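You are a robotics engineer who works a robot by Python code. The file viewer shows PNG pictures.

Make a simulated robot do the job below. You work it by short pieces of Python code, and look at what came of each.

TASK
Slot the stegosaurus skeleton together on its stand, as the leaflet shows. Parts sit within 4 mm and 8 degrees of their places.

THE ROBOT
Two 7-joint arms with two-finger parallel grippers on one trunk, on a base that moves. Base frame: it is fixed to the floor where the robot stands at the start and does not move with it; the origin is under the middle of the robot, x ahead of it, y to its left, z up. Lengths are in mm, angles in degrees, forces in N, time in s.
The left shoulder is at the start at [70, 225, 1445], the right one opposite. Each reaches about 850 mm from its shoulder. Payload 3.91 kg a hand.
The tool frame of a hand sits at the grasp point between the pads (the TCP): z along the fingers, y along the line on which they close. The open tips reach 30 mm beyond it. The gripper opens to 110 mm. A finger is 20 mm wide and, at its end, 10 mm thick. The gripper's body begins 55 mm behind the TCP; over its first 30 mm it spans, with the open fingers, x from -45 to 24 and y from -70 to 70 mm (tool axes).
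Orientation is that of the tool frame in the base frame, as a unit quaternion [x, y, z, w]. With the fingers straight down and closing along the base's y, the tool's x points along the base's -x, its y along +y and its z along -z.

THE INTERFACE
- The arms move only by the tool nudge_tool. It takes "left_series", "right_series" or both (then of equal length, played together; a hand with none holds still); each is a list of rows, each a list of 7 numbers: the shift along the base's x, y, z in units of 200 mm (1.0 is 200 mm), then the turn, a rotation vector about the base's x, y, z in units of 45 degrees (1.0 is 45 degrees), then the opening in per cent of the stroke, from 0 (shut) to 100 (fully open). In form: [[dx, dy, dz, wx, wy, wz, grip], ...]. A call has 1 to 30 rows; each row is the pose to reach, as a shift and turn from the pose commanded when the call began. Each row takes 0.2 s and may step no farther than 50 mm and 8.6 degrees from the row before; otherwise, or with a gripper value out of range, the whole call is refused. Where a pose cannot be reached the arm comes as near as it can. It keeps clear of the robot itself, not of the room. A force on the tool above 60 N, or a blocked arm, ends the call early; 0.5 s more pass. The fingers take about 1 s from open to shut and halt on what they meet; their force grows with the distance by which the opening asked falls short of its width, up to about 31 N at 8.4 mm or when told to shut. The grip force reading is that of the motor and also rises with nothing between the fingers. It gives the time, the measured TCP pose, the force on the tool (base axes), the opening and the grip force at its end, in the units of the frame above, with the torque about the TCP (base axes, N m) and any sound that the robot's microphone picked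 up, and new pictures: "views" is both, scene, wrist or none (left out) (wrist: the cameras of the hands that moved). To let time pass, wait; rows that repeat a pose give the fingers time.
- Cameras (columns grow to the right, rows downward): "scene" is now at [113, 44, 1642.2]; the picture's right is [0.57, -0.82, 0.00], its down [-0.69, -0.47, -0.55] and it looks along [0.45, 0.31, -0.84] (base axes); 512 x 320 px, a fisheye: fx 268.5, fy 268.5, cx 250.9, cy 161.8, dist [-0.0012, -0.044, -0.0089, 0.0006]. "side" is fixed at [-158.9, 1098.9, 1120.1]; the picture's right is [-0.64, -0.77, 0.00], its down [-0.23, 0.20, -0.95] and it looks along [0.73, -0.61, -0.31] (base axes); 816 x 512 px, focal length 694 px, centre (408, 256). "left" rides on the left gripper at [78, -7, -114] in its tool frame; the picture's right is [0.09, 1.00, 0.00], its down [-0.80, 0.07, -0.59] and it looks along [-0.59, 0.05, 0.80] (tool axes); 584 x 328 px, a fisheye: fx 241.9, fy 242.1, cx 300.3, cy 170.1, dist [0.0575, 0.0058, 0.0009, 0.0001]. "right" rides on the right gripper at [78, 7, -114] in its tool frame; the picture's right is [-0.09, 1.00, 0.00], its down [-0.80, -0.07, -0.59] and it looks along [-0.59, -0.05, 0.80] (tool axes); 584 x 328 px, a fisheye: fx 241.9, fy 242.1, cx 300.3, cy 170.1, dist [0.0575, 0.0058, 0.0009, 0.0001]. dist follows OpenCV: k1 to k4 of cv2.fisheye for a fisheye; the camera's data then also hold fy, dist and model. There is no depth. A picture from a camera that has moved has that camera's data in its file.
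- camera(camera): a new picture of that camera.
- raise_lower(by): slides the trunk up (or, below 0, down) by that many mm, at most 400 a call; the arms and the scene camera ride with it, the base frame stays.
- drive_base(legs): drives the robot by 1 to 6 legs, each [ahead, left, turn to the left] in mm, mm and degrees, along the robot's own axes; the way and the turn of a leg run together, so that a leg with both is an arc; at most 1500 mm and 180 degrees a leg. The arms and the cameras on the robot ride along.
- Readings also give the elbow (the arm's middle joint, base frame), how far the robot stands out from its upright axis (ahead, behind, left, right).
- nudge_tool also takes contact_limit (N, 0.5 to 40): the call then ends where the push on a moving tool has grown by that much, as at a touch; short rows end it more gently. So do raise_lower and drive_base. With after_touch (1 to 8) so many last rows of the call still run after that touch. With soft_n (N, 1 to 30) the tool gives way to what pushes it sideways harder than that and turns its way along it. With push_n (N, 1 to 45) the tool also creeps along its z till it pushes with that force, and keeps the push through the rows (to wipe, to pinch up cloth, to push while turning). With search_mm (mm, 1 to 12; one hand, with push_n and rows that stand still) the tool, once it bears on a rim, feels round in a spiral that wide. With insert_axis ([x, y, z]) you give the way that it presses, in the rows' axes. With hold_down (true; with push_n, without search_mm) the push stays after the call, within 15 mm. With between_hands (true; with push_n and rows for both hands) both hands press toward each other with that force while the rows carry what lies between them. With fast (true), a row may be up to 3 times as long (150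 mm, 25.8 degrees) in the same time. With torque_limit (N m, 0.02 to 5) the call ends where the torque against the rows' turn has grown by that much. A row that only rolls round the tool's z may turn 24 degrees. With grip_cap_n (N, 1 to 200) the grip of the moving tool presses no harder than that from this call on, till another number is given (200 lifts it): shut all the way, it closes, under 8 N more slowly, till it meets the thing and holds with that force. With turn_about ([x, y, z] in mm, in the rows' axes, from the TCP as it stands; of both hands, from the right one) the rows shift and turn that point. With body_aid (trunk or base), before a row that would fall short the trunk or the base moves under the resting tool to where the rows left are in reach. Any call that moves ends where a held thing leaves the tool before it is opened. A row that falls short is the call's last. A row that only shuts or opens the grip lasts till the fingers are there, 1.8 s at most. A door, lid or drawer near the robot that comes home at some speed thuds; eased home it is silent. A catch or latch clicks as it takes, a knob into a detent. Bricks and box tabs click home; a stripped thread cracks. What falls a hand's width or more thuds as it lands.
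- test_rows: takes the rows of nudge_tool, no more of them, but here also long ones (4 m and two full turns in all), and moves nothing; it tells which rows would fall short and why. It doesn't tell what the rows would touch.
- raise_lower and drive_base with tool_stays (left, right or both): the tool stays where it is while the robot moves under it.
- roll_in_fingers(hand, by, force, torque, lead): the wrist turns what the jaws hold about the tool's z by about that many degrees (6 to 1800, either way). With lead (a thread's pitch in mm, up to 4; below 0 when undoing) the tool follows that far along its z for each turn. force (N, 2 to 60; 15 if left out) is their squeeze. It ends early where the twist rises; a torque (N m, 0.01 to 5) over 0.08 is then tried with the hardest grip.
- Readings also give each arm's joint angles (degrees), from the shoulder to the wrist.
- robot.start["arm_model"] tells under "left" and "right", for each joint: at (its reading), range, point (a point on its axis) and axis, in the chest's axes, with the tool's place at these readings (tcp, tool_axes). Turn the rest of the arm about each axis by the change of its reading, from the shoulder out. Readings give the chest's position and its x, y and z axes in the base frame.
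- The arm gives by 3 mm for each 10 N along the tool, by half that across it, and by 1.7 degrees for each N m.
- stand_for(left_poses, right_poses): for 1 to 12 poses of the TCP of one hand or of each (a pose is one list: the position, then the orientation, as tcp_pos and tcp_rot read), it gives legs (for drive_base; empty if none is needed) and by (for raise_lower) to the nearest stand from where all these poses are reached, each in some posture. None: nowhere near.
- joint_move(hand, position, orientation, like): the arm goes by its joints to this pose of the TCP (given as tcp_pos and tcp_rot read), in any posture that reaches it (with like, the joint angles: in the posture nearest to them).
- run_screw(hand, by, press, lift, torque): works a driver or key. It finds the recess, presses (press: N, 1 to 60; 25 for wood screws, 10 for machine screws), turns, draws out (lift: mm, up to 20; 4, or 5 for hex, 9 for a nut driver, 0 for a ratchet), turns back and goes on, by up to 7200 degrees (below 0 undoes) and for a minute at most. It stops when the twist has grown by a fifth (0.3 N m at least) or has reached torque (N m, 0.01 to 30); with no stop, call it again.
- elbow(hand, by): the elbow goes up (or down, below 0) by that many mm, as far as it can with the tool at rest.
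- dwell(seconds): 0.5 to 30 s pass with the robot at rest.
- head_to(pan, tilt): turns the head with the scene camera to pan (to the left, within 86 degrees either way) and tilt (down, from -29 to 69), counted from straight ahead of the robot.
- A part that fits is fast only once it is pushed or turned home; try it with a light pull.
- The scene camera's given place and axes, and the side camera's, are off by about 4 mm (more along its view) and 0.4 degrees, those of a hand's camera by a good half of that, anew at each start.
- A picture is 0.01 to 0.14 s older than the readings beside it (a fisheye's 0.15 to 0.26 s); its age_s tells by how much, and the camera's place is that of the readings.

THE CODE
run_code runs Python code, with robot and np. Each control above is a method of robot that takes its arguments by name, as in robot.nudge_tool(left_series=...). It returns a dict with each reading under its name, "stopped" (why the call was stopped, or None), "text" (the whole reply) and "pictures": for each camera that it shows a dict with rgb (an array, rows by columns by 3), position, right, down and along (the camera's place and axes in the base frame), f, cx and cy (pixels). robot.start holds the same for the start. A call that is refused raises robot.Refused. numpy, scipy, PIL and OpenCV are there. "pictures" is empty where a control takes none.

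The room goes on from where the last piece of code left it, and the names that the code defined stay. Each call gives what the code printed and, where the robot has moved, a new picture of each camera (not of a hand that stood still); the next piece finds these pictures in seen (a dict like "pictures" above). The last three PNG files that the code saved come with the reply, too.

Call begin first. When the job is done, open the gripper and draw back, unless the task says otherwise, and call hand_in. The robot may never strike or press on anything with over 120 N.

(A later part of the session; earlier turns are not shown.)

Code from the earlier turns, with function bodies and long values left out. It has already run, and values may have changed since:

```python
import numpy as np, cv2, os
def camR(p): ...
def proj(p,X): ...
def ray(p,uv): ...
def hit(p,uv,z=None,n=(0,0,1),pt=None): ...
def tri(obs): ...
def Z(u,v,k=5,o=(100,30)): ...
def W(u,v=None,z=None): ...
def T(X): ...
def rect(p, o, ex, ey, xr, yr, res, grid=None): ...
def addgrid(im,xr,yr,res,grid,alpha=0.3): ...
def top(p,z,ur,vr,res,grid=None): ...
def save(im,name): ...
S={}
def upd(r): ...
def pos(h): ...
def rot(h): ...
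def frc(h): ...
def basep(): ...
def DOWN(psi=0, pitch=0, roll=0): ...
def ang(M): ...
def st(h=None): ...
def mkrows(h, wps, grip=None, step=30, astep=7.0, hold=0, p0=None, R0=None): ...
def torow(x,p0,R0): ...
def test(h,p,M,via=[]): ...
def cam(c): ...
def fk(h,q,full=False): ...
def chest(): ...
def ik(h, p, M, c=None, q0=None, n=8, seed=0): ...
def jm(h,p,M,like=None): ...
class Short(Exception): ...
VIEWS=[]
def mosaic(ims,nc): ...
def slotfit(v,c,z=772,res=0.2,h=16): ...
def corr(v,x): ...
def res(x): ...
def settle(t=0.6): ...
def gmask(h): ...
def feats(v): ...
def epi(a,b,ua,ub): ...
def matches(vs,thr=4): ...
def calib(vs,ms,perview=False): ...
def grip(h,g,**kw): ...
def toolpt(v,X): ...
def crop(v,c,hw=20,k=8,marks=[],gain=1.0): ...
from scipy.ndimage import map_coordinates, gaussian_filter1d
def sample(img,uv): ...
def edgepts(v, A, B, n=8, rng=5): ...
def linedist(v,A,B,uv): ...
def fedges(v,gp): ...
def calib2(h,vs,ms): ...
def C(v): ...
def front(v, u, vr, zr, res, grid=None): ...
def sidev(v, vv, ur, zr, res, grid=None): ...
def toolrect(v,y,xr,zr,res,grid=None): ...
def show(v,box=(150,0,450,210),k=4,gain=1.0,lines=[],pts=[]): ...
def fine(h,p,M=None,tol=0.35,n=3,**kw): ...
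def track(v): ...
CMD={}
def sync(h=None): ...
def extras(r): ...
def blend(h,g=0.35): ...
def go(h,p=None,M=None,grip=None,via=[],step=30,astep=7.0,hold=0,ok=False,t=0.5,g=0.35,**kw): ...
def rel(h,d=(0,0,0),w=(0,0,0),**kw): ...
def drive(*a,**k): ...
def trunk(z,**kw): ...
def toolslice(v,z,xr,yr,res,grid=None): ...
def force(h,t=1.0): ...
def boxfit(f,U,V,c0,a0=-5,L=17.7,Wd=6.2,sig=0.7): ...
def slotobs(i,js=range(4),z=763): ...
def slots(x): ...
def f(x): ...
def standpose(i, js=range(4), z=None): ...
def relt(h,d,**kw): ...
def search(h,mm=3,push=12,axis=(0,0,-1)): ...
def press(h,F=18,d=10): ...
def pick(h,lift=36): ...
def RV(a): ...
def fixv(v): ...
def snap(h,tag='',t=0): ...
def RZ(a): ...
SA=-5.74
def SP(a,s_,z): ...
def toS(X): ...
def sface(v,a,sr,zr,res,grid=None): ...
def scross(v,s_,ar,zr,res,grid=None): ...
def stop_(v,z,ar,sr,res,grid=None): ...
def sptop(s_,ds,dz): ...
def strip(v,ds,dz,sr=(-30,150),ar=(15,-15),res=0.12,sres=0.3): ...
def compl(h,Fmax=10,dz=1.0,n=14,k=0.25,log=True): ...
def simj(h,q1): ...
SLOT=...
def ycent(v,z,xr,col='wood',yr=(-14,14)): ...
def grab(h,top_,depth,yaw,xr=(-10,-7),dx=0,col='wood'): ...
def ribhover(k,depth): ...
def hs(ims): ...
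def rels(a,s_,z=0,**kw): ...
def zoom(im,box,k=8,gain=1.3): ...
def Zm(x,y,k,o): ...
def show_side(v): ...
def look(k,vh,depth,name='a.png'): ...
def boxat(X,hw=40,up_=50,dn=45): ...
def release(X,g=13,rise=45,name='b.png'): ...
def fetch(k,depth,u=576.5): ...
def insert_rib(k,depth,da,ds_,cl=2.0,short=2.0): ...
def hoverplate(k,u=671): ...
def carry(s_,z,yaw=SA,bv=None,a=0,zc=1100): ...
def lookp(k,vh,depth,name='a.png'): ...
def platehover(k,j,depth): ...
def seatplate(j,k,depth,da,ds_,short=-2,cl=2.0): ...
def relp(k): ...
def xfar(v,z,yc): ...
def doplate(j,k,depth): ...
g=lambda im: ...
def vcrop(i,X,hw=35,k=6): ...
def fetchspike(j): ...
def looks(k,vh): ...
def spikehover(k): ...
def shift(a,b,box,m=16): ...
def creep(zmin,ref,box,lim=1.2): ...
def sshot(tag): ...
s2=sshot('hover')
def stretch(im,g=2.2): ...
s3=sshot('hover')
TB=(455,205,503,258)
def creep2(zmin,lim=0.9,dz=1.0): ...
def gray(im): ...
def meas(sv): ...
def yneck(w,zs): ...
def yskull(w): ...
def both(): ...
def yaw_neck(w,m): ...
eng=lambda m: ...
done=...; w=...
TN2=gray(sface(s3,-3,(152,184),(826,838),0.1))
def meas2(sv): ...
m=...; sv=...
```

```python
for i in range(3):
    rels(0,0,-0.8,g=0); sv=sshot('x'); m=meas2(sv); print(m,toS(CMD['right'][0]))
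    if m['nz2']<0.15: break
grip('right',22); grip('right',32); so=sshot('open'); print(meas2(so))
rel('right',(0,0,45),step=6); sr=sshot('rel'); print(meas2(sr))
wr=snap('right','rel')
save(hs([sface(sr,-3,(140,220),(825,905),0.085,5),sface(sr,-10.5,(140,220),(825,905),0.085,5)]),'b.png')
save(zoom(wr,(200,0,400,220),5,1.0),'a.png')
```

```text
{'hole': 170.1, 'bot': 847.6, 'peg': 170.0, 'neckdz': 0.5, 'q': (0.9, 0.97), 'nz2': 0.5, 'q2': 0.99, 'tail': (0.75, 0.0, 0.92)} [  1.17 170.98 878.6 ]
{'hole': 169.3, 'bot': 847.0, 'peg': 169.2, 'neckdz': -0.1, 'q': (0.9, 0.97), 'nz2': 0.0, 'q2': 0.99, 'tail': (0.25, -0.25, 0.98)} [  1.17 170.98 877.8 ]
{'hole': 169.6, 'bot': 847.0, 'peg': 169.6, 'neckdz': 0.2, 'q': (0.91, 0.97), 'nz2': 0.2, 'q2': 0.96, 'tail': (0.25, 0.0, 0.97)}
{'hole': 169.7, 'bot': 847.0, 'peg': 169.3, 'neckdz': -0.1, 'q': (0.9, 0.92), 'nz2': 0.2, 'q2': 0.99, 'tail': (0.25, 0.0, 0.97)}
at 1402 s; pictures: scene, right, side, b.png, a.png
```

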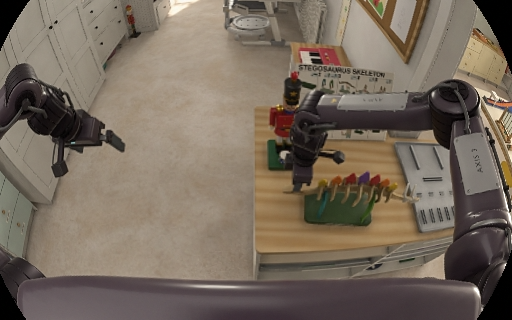

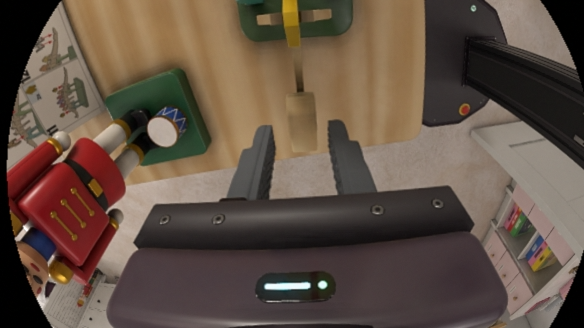

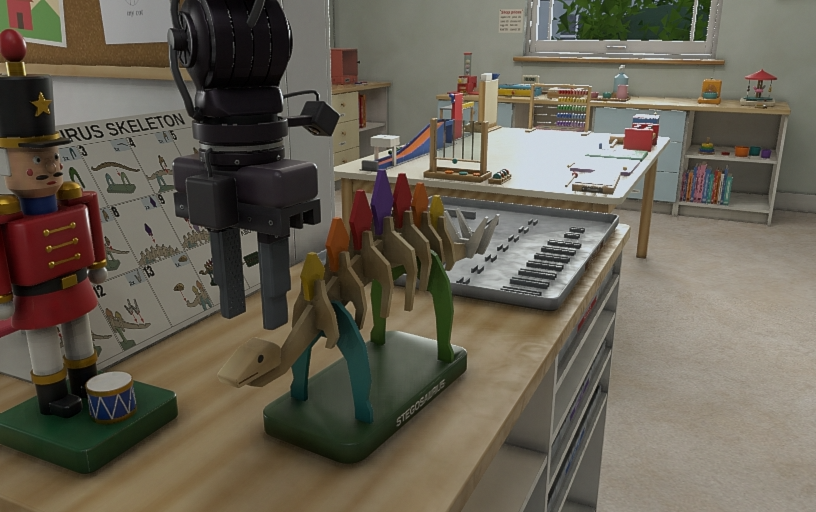

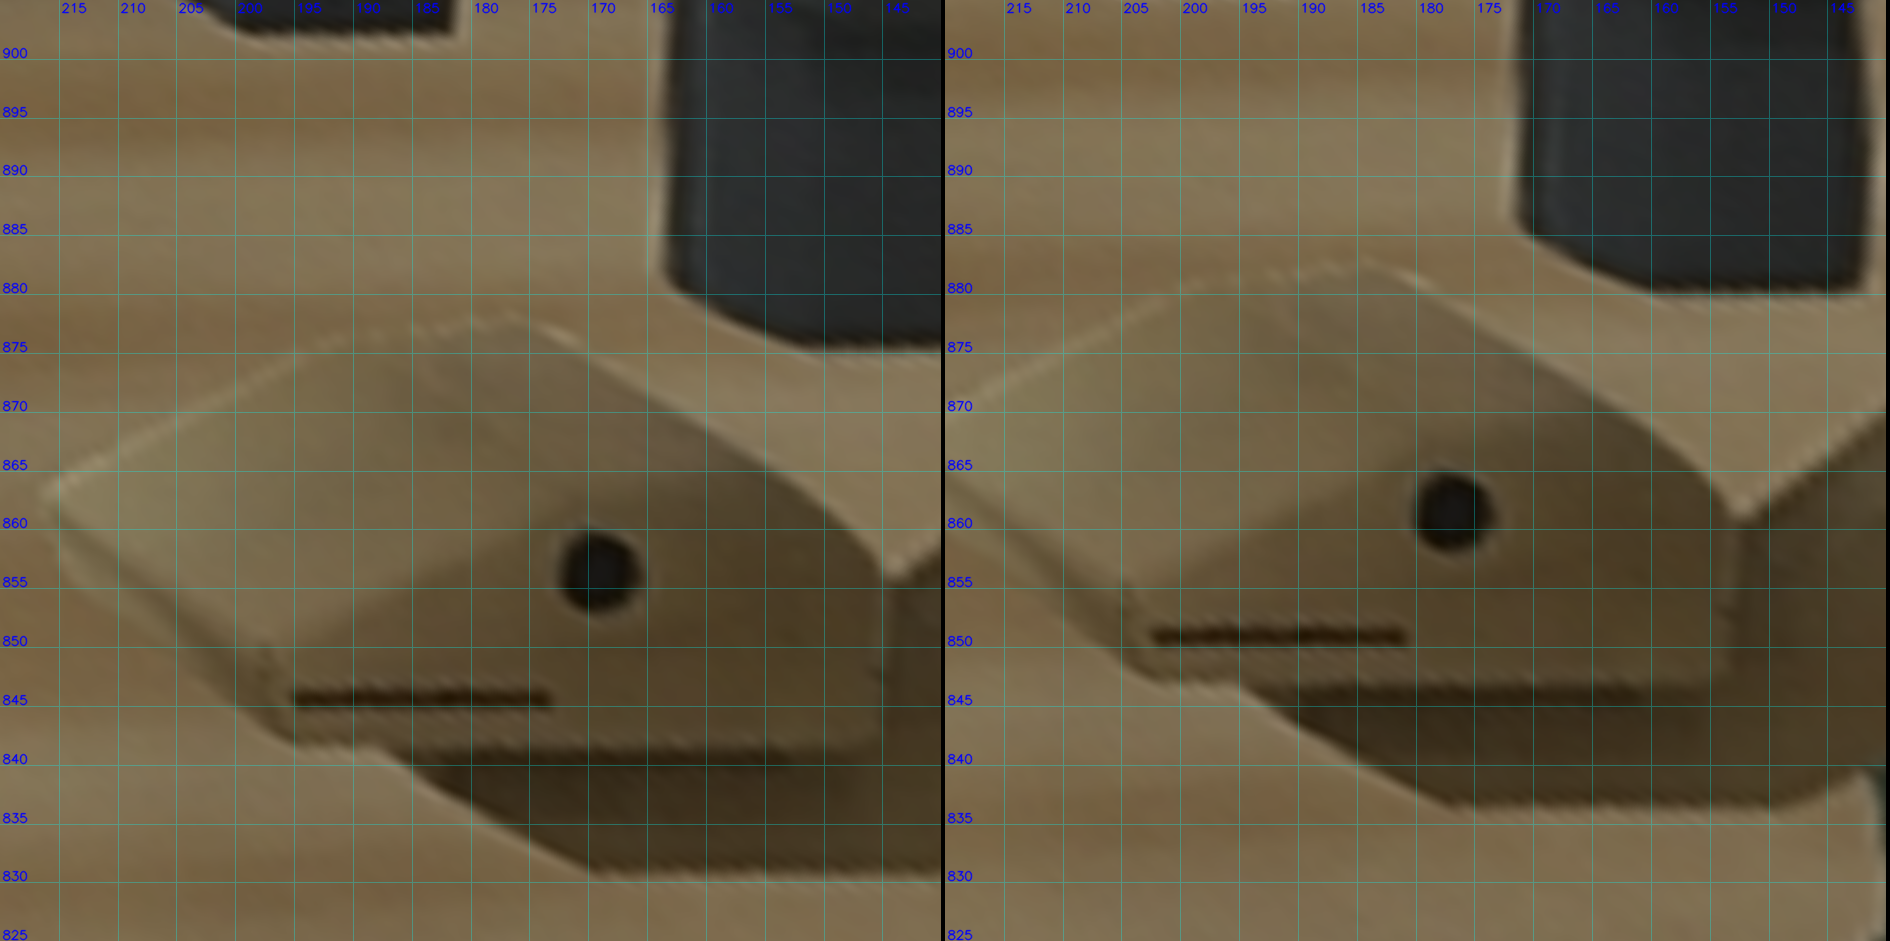

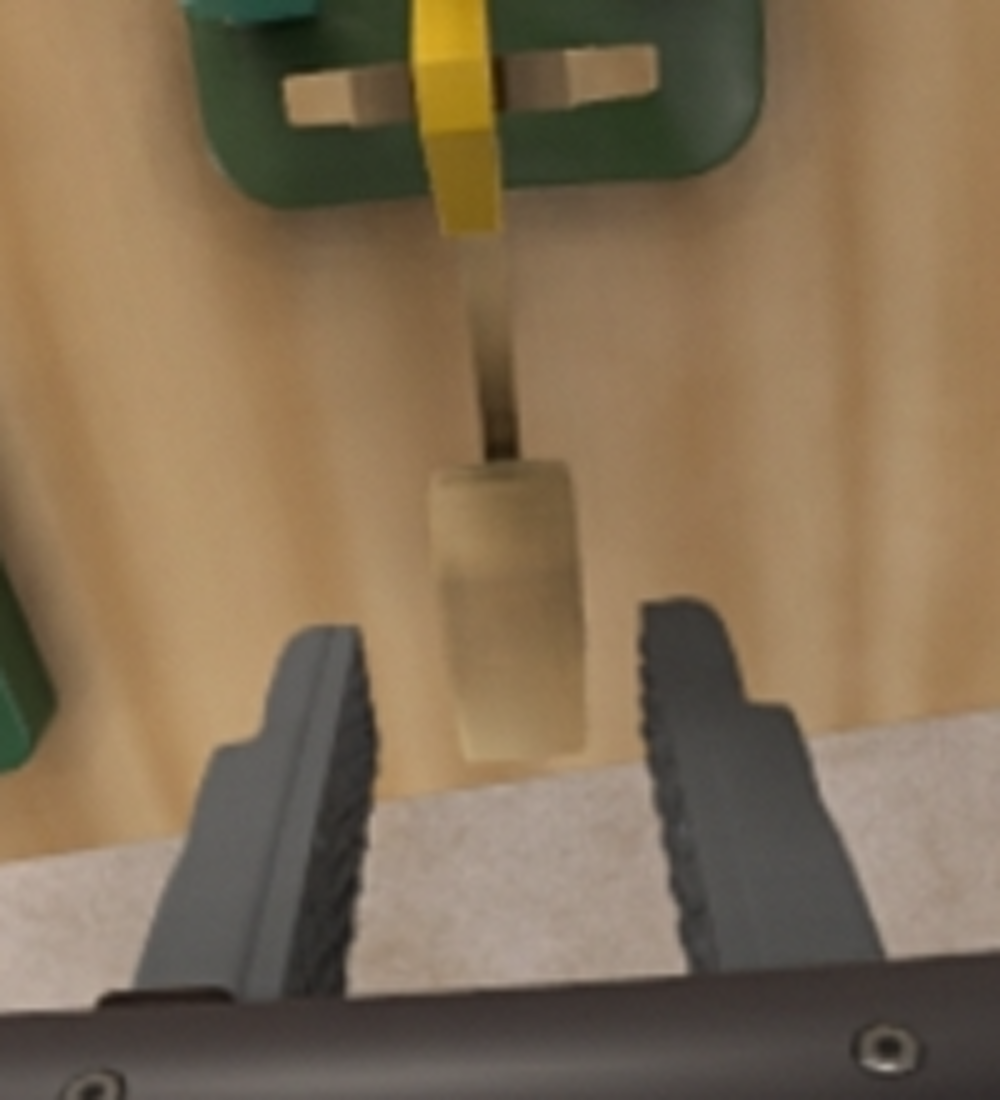

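```python
go('right',SP(0,171,1060),DOWN(SA+90),step=15)
grip('right',100)
FV=[]
for s_ in (140,40,-60,-170):
    if s_==-60: 
        go('right',SP(0,40,1100),DOWN(SA+90)); drive(150,600)
    go('right',SP(7,s_,1060),DOWN(SA+90),step=20); FV.append(snap('right','final'))
save(np.vstack([hs([zoom(FV[0],(170,0,420,200),3,1.1),zoom(FV[1],(170,0,420,200),3,1.1)]),hs([zoom(FV[2],(170,0,420,200),3,1.1),zoom(FV[3],(170,0,420,200),3,1.1)])]),'a.png')
```

```text
at 1419 s; pictures: scene, right, left, side, a.png
```

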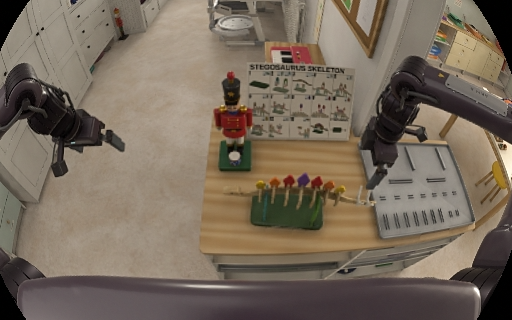

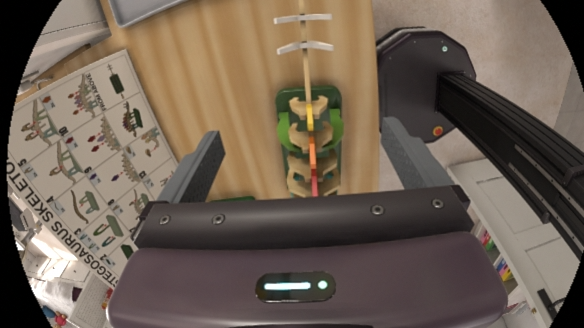

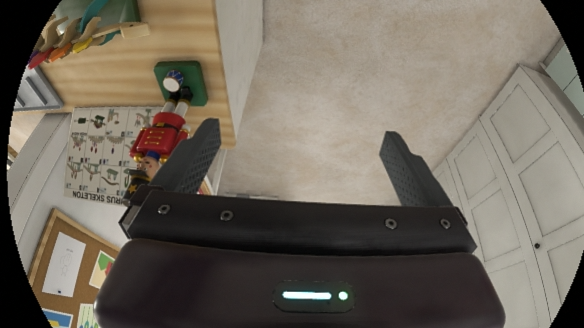

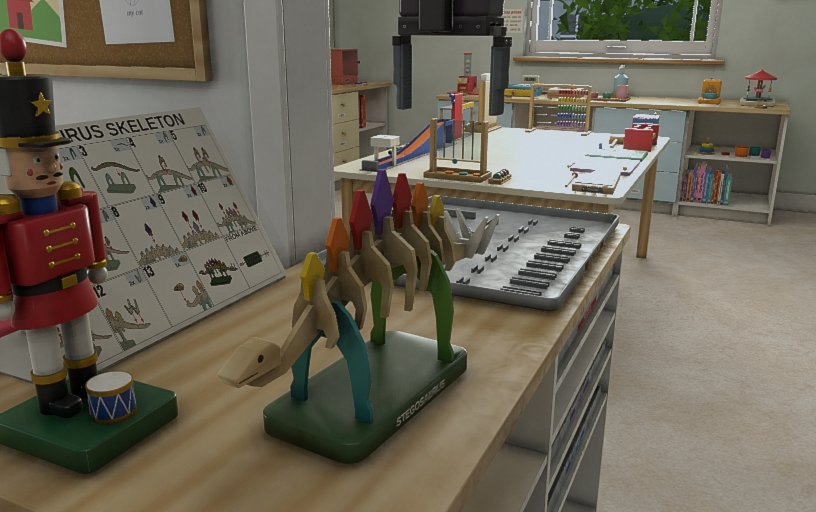

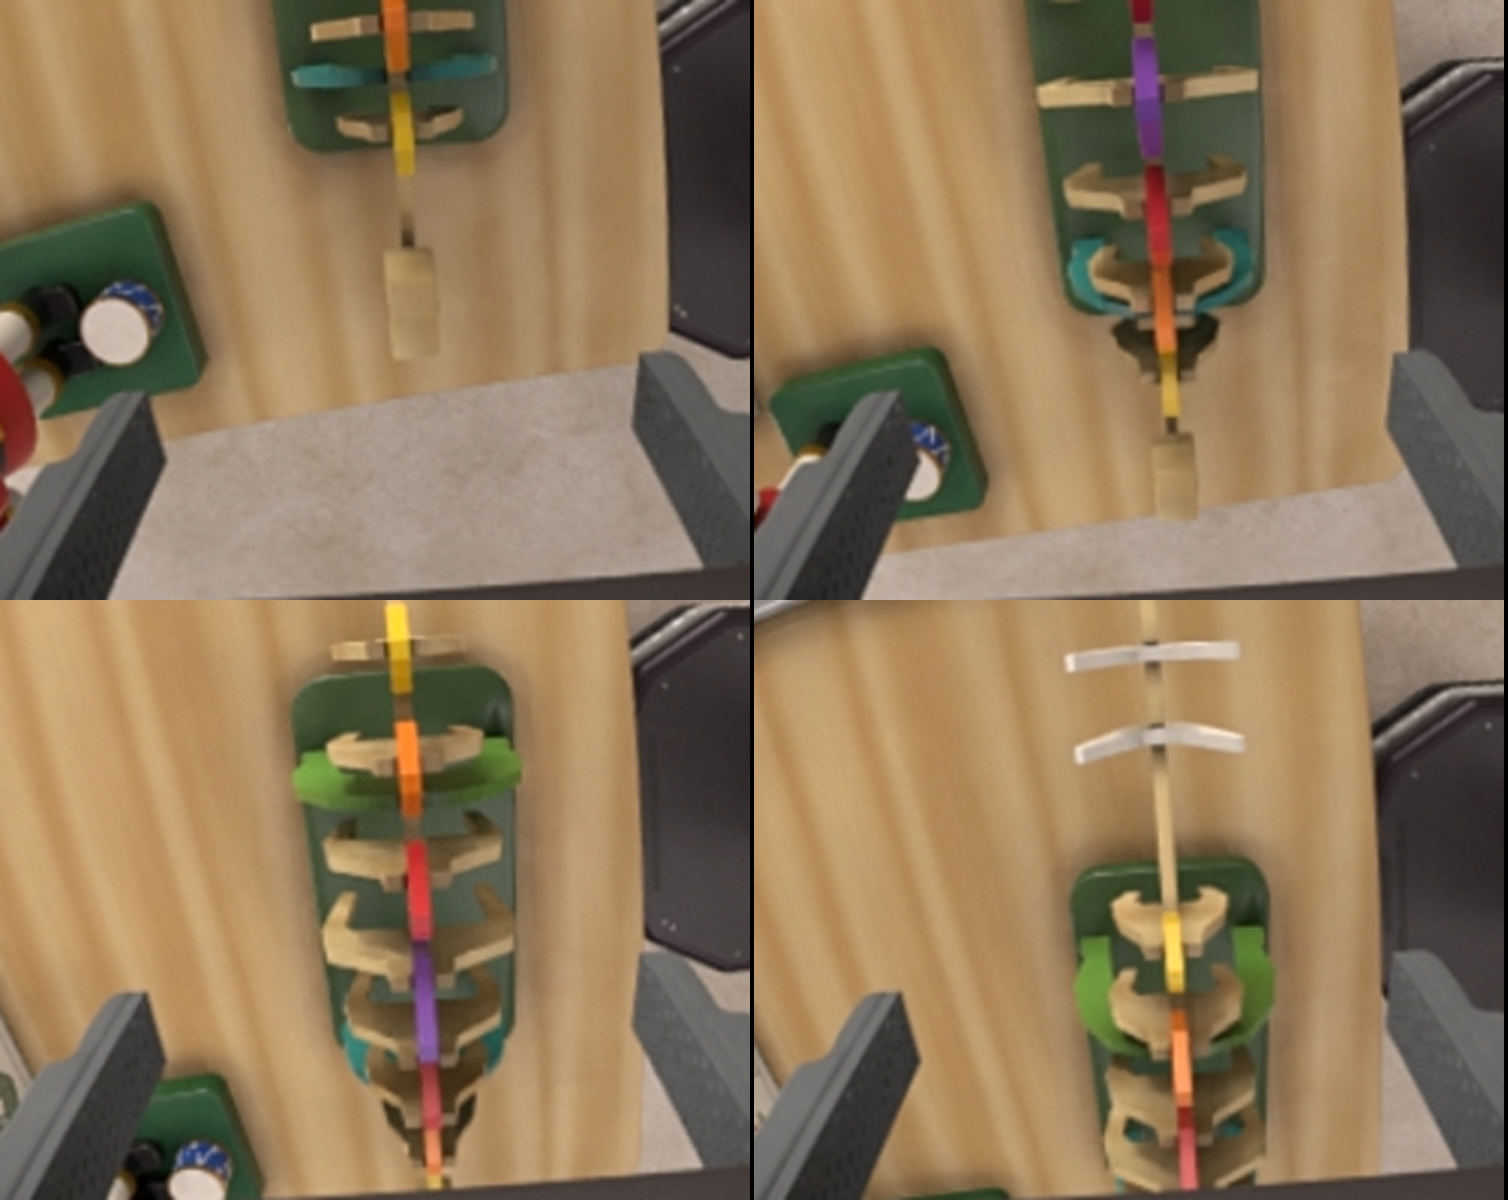

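```python
go('right',SP(-120,-100,1100),DOWN(SA),step=20)
print(test('right',SP(-105,-130,985),DOWN(SA,45),via=[(SP(-120,-130,1100),DOWN(SA,45))])[:300])
print(test('right',SP(-105,60,985),DOWN(SA,45),via=[(SP(-120,-130,1100),DOWN(SA,45))])[:300])
st()
```

```text
right hand would fall short: row 2, 3, 4, 5 (row 2: joint 4, 5, 7 at its end (1 is at the shoulder); short by 7.0 mm and 10.0 degrees; another posture of the arm reaches the last pose; with body_aid the robot looks for a place from which the rows are in reach)
right hand would fall short: row 2, 3, 4, 5, 6 (row 2: joint 4, 5, 7 at its end (1 is at the shoulder); short by 7.0 mm and 10.0 degrees; another posture of the arm reaches the last pose; with body_aid the robot looks for a place from which the rows are in reach)
left pos [ 599.72  948.03 1154.7 ] ang [ 0.56 20.    0.24] F [-0.56 -0.73  0.9 ] grip 110.0 0.0 q [135.4, 79.0, -130.7, 122.3, -74.3, -4.7, 131.6] elb [ 276.67 1120.83 1405.4 ]
right pos [ 503.    388.12 1100.4 ] ang [-5.83  0.06 -0.36] F [-0.31  0.03  0.1 ] grip 110.0 0.0 q [115.6, 57.1, -118.4, 132.4, -76.3, 5.4, 168.4] elb [ 383.98  134.12 1432.3 ]
base [146.91 601.55  -0.1 ] chest z 1365.2 stopped None
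at 1422 s; pictures: scene, right, side
```

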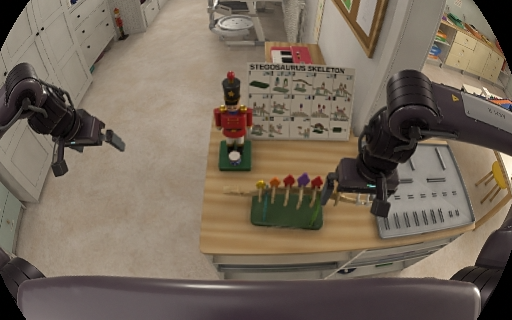

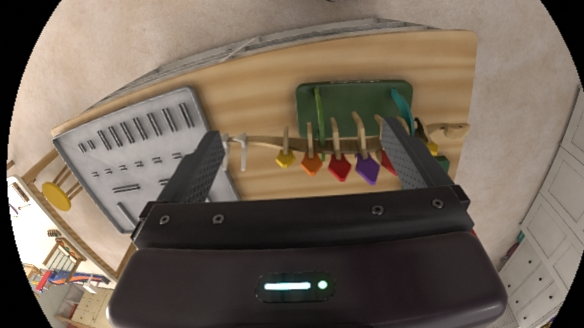

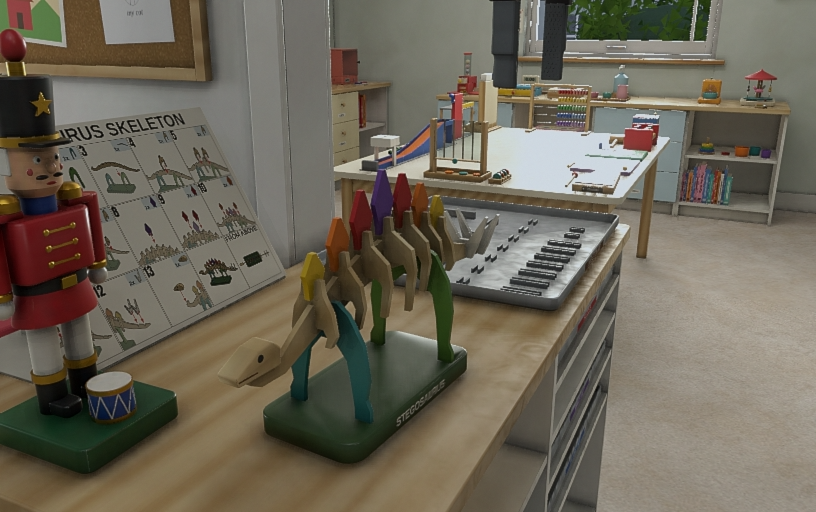

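```python
for pit in (25,35,45):
  for a_,z_ in ((-100,985),(-95,950)):
    for s_ in (-170,-40,90):
        print(pit,a_,z_,s_,test('right',SP(a_,s_,z_),DOWN(SA,pit),via=[(SP(-120,s_,1060),DOWN(SA,0)),(SP(-120,s_,z_+10),DOWN(SA,pit/2))])[:150])
```

```text
25 -100 985 -170 every row is in reach
25 -100 985 -40 every row is in reach
25 -100 985 90 right hand would fall short: row 1, 2, 3, 4, 5 (row 1: joint 5, 7 at its end (1 is at the shoulder); short by 23.0 mm and 0.0 degrees; another posture
25 -95 950 -170 every row is in reach
25 -95 950 -40 every row is in reach
25 -95 950 90 right hand would fall short: row 1, 2, 3, 4, 5, 6 (row 1: joint 5, 7 at its end (1 is at the shoulder); short by 23.0 mm and 0.0 degrees; another post
35 -100 985 -170 every row is in reach
35 -100 985 -40 right hand would fall short: row 2 (row 2: joint 5, 7 at its end (1 is at the shoulder); short by 65.0 mm and 18.0 degrees; another posture of the arm
35 -100 985 90 right hand would fall short: row 1, 2, 3, 4, 5 (row 1: joint 5, 7 at its end (1 is at the shoulder); short by 23.0 mm and 0.0 degrees; another posture
35 -95 950 -170 every row is in reach
35 -95 950 -40 every row is in reach
35 -95 950 90 right hand would fall short: row 1, 2, 3, 4, 5, 6 (row 1: joint 5, 7 at its end (1 is at the shoulder); short by 23.0 mm and 0.0 degrees; another post
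45 -100 985 -170 every row is in reach
45 -100 985 -40 right hand would fall short: row 2, 3 (row 2: joint 5, 7 at its end (1 is at the shoulder); short by 32.0 mm and 12.0 degrees; another posture of the 
45 -100 985 90 right hand would fall short: row 1, 2, 3, 4, 5, 6, 7 (row 1: joint 5, 7 at its end (1 is at the shoulder); short by 23.0 mm and 0.0 degrees; another p
45 -95 950 -170 every row is in reach
45 -95 950 -40 every row is in reach
45 -95 950 90 right hand would fall short: row 1, 2, 3, 4, 5, 6, 7 (row 1: joint 5, 7 at its end (1 is at the shoulder); short by 23.0 mm and 0.0 degrees; another p
at 1422 s; pictures: scene, side
```

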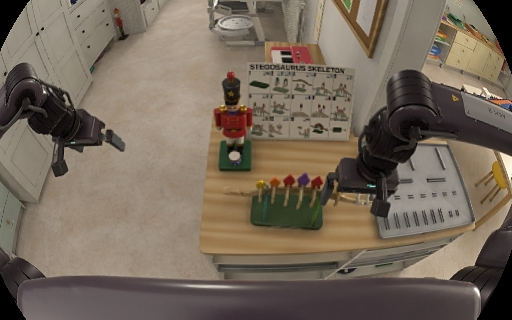

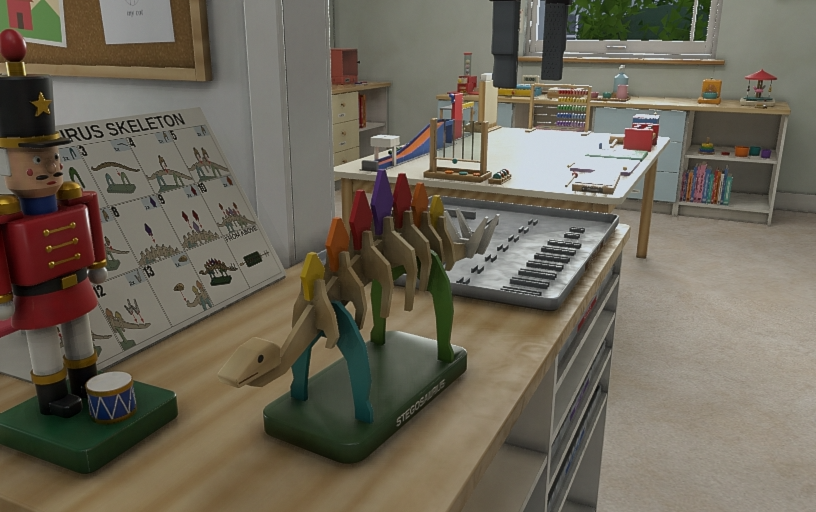

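```python
go('right',SP(-125,-170,1060),DOWN(SA),step=20)
go('right',SP(-125,-170,1000),DOWN(SA,22),step=15,astep=5)
go('right',SP(-110,-170,985),DOWN(SA,44),step=15,astep=5); st()
G=[snap('right','final')]
drive(147,700); G.append(snap('right','final'))
drive(147,785); G.append(snap('right','final')); st()
print([toS(g_['tcp']) for g_ in G])
save(sface(G[0],-3,(-290,-60),(800,1000),0.15,20),'a.png')
save(sface(G[1],-3,(-160,60),(800,1000),0.15,20),'b.png')
save(sface(G[2],-3,(-50,215),(800,1000),0.15,20),'c.png')
```

```text
left pos [ 599.83  947.32 1152.9 ] ang [ 0.56 20.    0.24] F [0.66 0.25 0.3 ] grip 110.0 0.0 q [136.4, 78.6, -130.0, 122.1, -75.6, -3.5, 131.9] elb [ 279.17 1119.8  1396.9 ]
right pos [506.19 317.75 985.5 ] ang [-5.8  44.19  0.03] F [-0.12 -0.5  -0.3 ] grip 110.0 0.0 q [81.4, 86.7, -146.4, 137.1, 30.3, -50.1, 74.4] elb [ 244.47   81.61 1333.2 ]
base [146.91 601.55  -0.1 ] chest z 1354.0 stopped None
left pos [ 600.79 1130.81 1154.4 ] ang [ 0.56 20.    0.24] F [ 0.53  0.2  -0.5 ] grip 110.0 0.2 q [136.4, 78.6, -130.0, 122.1, -75.6, -3.5, 131.9] elb [ 276.94 1300.9  1399.6 ]
right pos [505.62 498.64 985.9 ] ang [-5.8  44.19  0.03] F [-0.69  0.65 -0.6 ] grip 110.0 0.0 q [81.4, 86.7, -146.4, 137.1, 30.3, -50.1, 74.4] elb [ 243.11  258.13 1333.6 ]
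base [148.65 783.14   0.  ] chest z 1353.9 stopped None
[array([-110.27, -169.64,  985.15]), array([-120.34,  -73.02,  985.38]), array([-129.35,   11.7 ,  984.18])]
at 1433 s; pictures: scene, right, left, side, a.png, b.png, c.png
```

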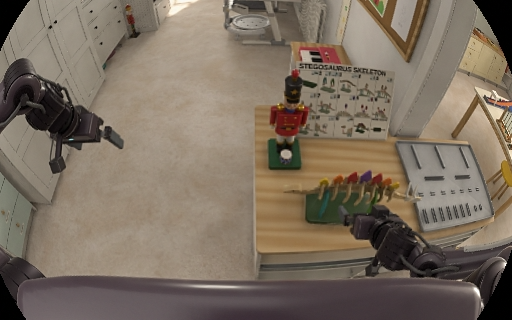

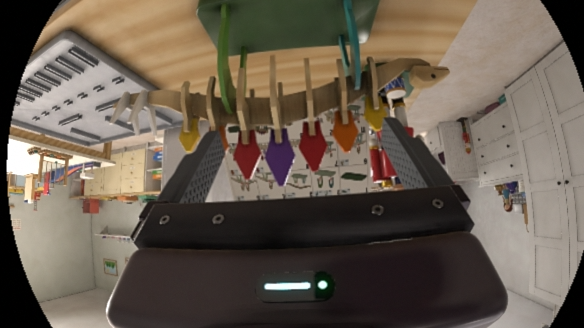

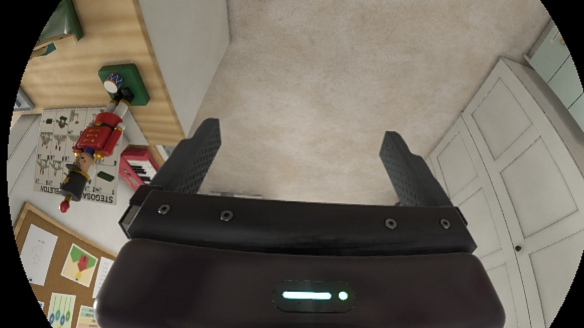

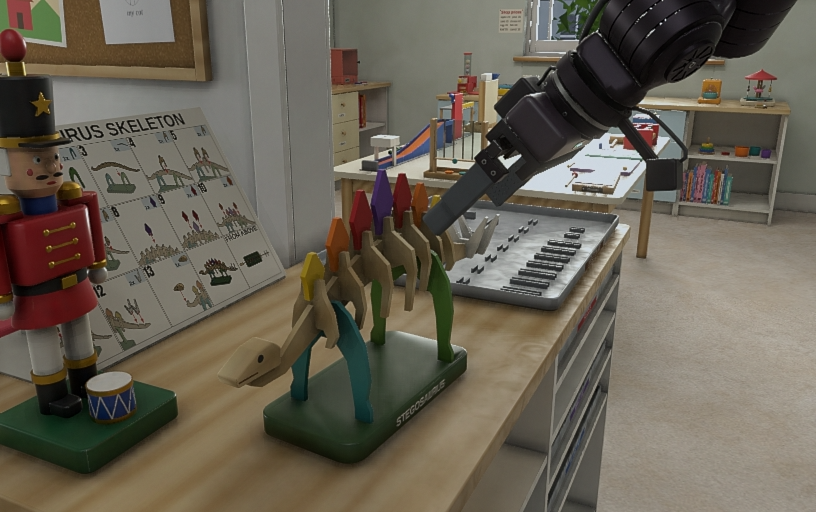

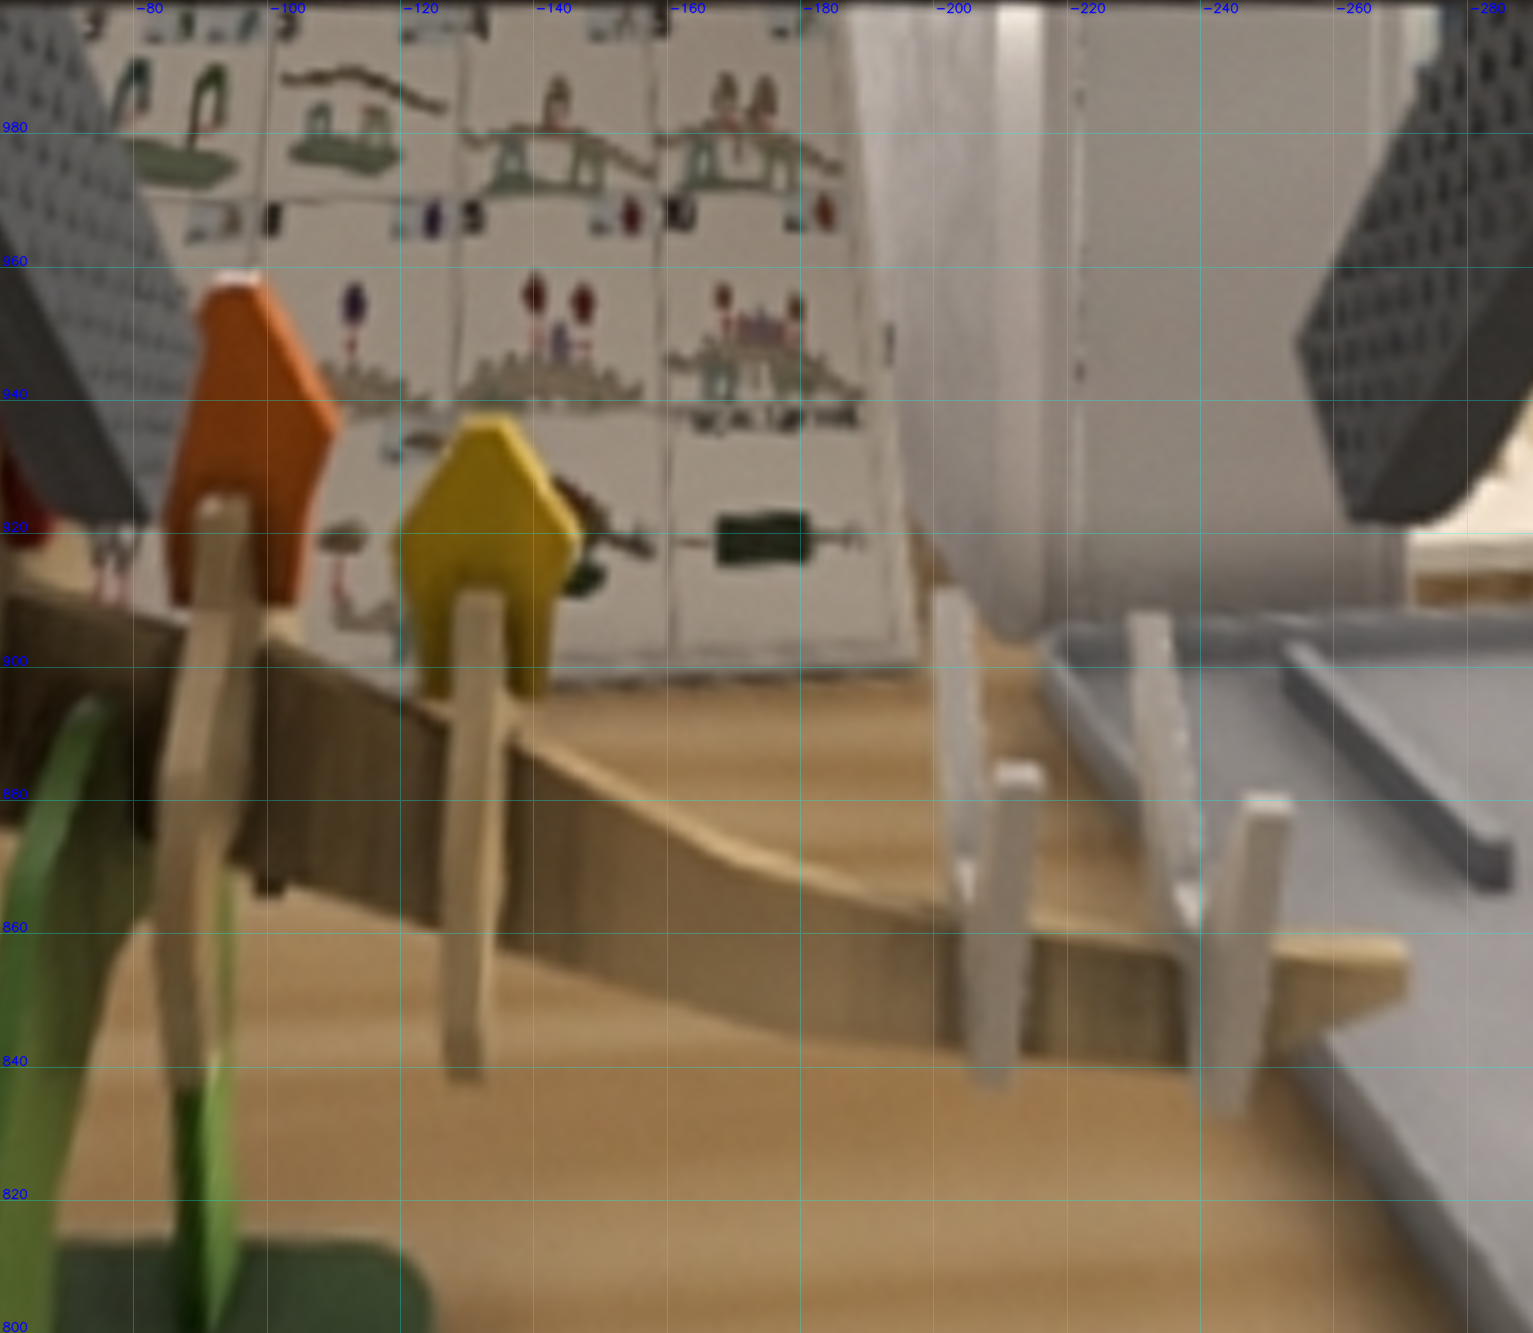

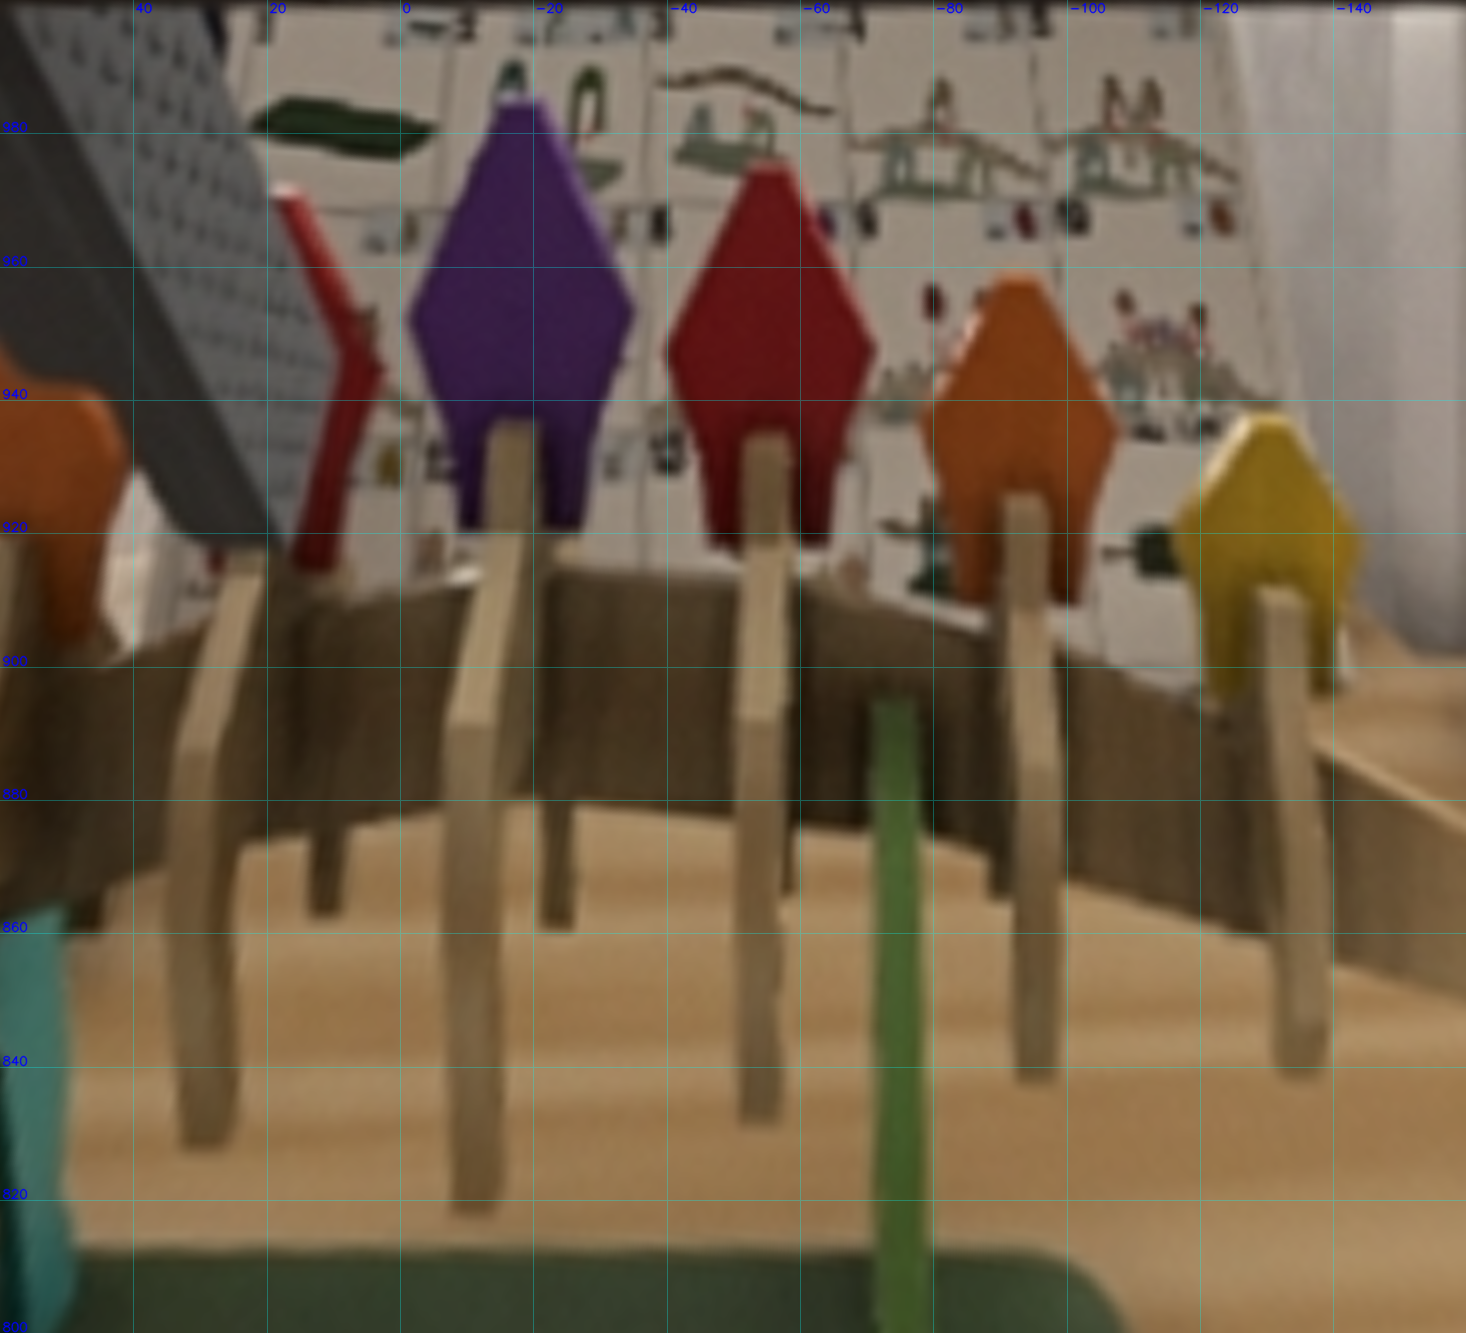

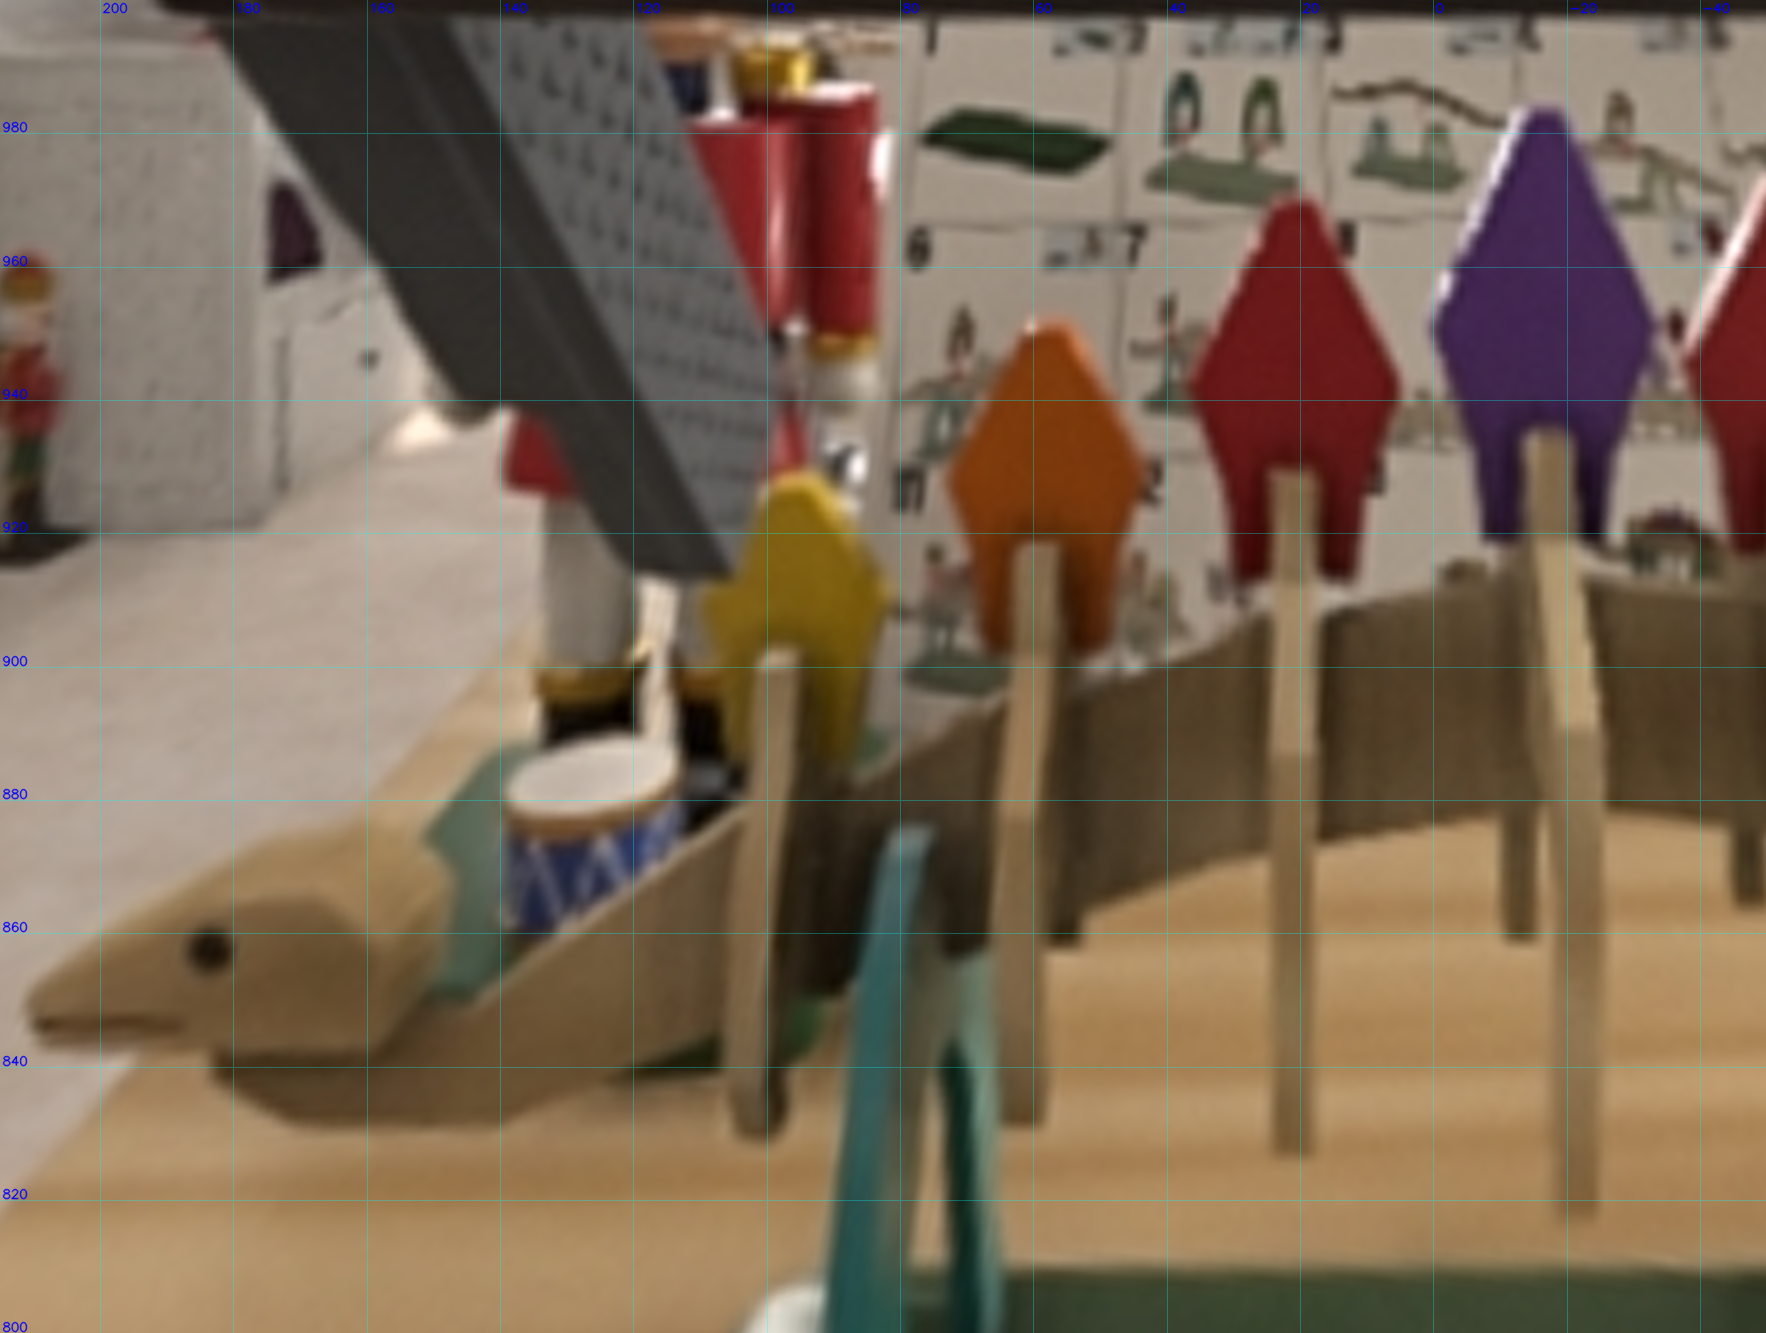

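```python
print({k:v_ for k,v_ in SLOT.items()})
p=CMD['right'][0].copy()
go('right',p+np.array([-10,-30,30]),DOWN(SA,22),step=12,astep=5)
go('right',p+np.array([-15,-30,170]),DOWN(SA,0),step=15,astep=5)
st()
f1=snap('side'); upd(robot.dwell(seconds=8)); f2=snap('side')
for nm,b in dict(skull=(218,336,284,390),plates=(300,168,445,290),tail=TB,stand=(262,400,470,465),nut=(10,30,150,460)).items():
    print(nm,shift(f1,f2,b,8),shift(sr,f2,b,8))
first=[x for x in VIEWS if x['hand']=='side'][0]
print('nutcracker vs first side view',shift(first,f2,(10,30,150,460),8),'stand',shift(first,f2,(262,425,400,465),8),'tray',shift(first,f2,(530,285,600,312),8))
save(zoom(f2,(200,150,520,470),5),'a.png')
print(S['left_grip_width'],S['right_grip_width'])
```

```text
{1: (94.3, 870), 2: (56.6, 886), 3: (18.7, 897), 4: (-19.0, 903), 5: (-57.0, 901), 6: (-95.0, 892.5), 7: (-133.0, 878.5), 8: (-209.0, 853), 9: (-243.0, 849)}
left pos [ 600.48 1129.63 1154.3 ] ang [ 0.56 20.    0.24] F [ 1.   -0.46  0.3 ] grip 110.0 0.0 q [136.1, 78.8, -130.4, 122.2, -75.0, -4.0, 131.8] elb [ 281.81 1301.19 1398.2 ]
right pos [ 491.77  470.67 1156.4 ] ang [-5.7  -0.25 -0.08] F [ 0.5  -0.34 -0.1 ] grip 110.0 0.0 q [154.1, 72.3, -146.2, 132.5, -84.1, 16.2, 147.8] elb [ 279.98  274.63 1444.1 ]
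base [148.65 783.14   0.  ] chest z 1358.5 stopped None
skull (0.0, 0.0, 1.0) (0.0, 0.0, 0.98)
plates (0.0, 0.0, 1.0) (0.0, 0.0, 0.84)
tail (0.0, 0.0, 1.0) (0.0, 0.0, 1.0)
stand (0.0, 0.0, 1.0) (0.0, 0.0, 1.0)
nut (0.0, 0.0, 1.0) (0.0, 0.0, 1.0)
nutcracker vs first side view (0.0, 0.0, 1.0) stand (-0.25, 0.0, 0.96) tray (0.25, 0.0, 0.81)
110.0 110.0
at 1447 s; pictures: scene, right, side, a.png
```

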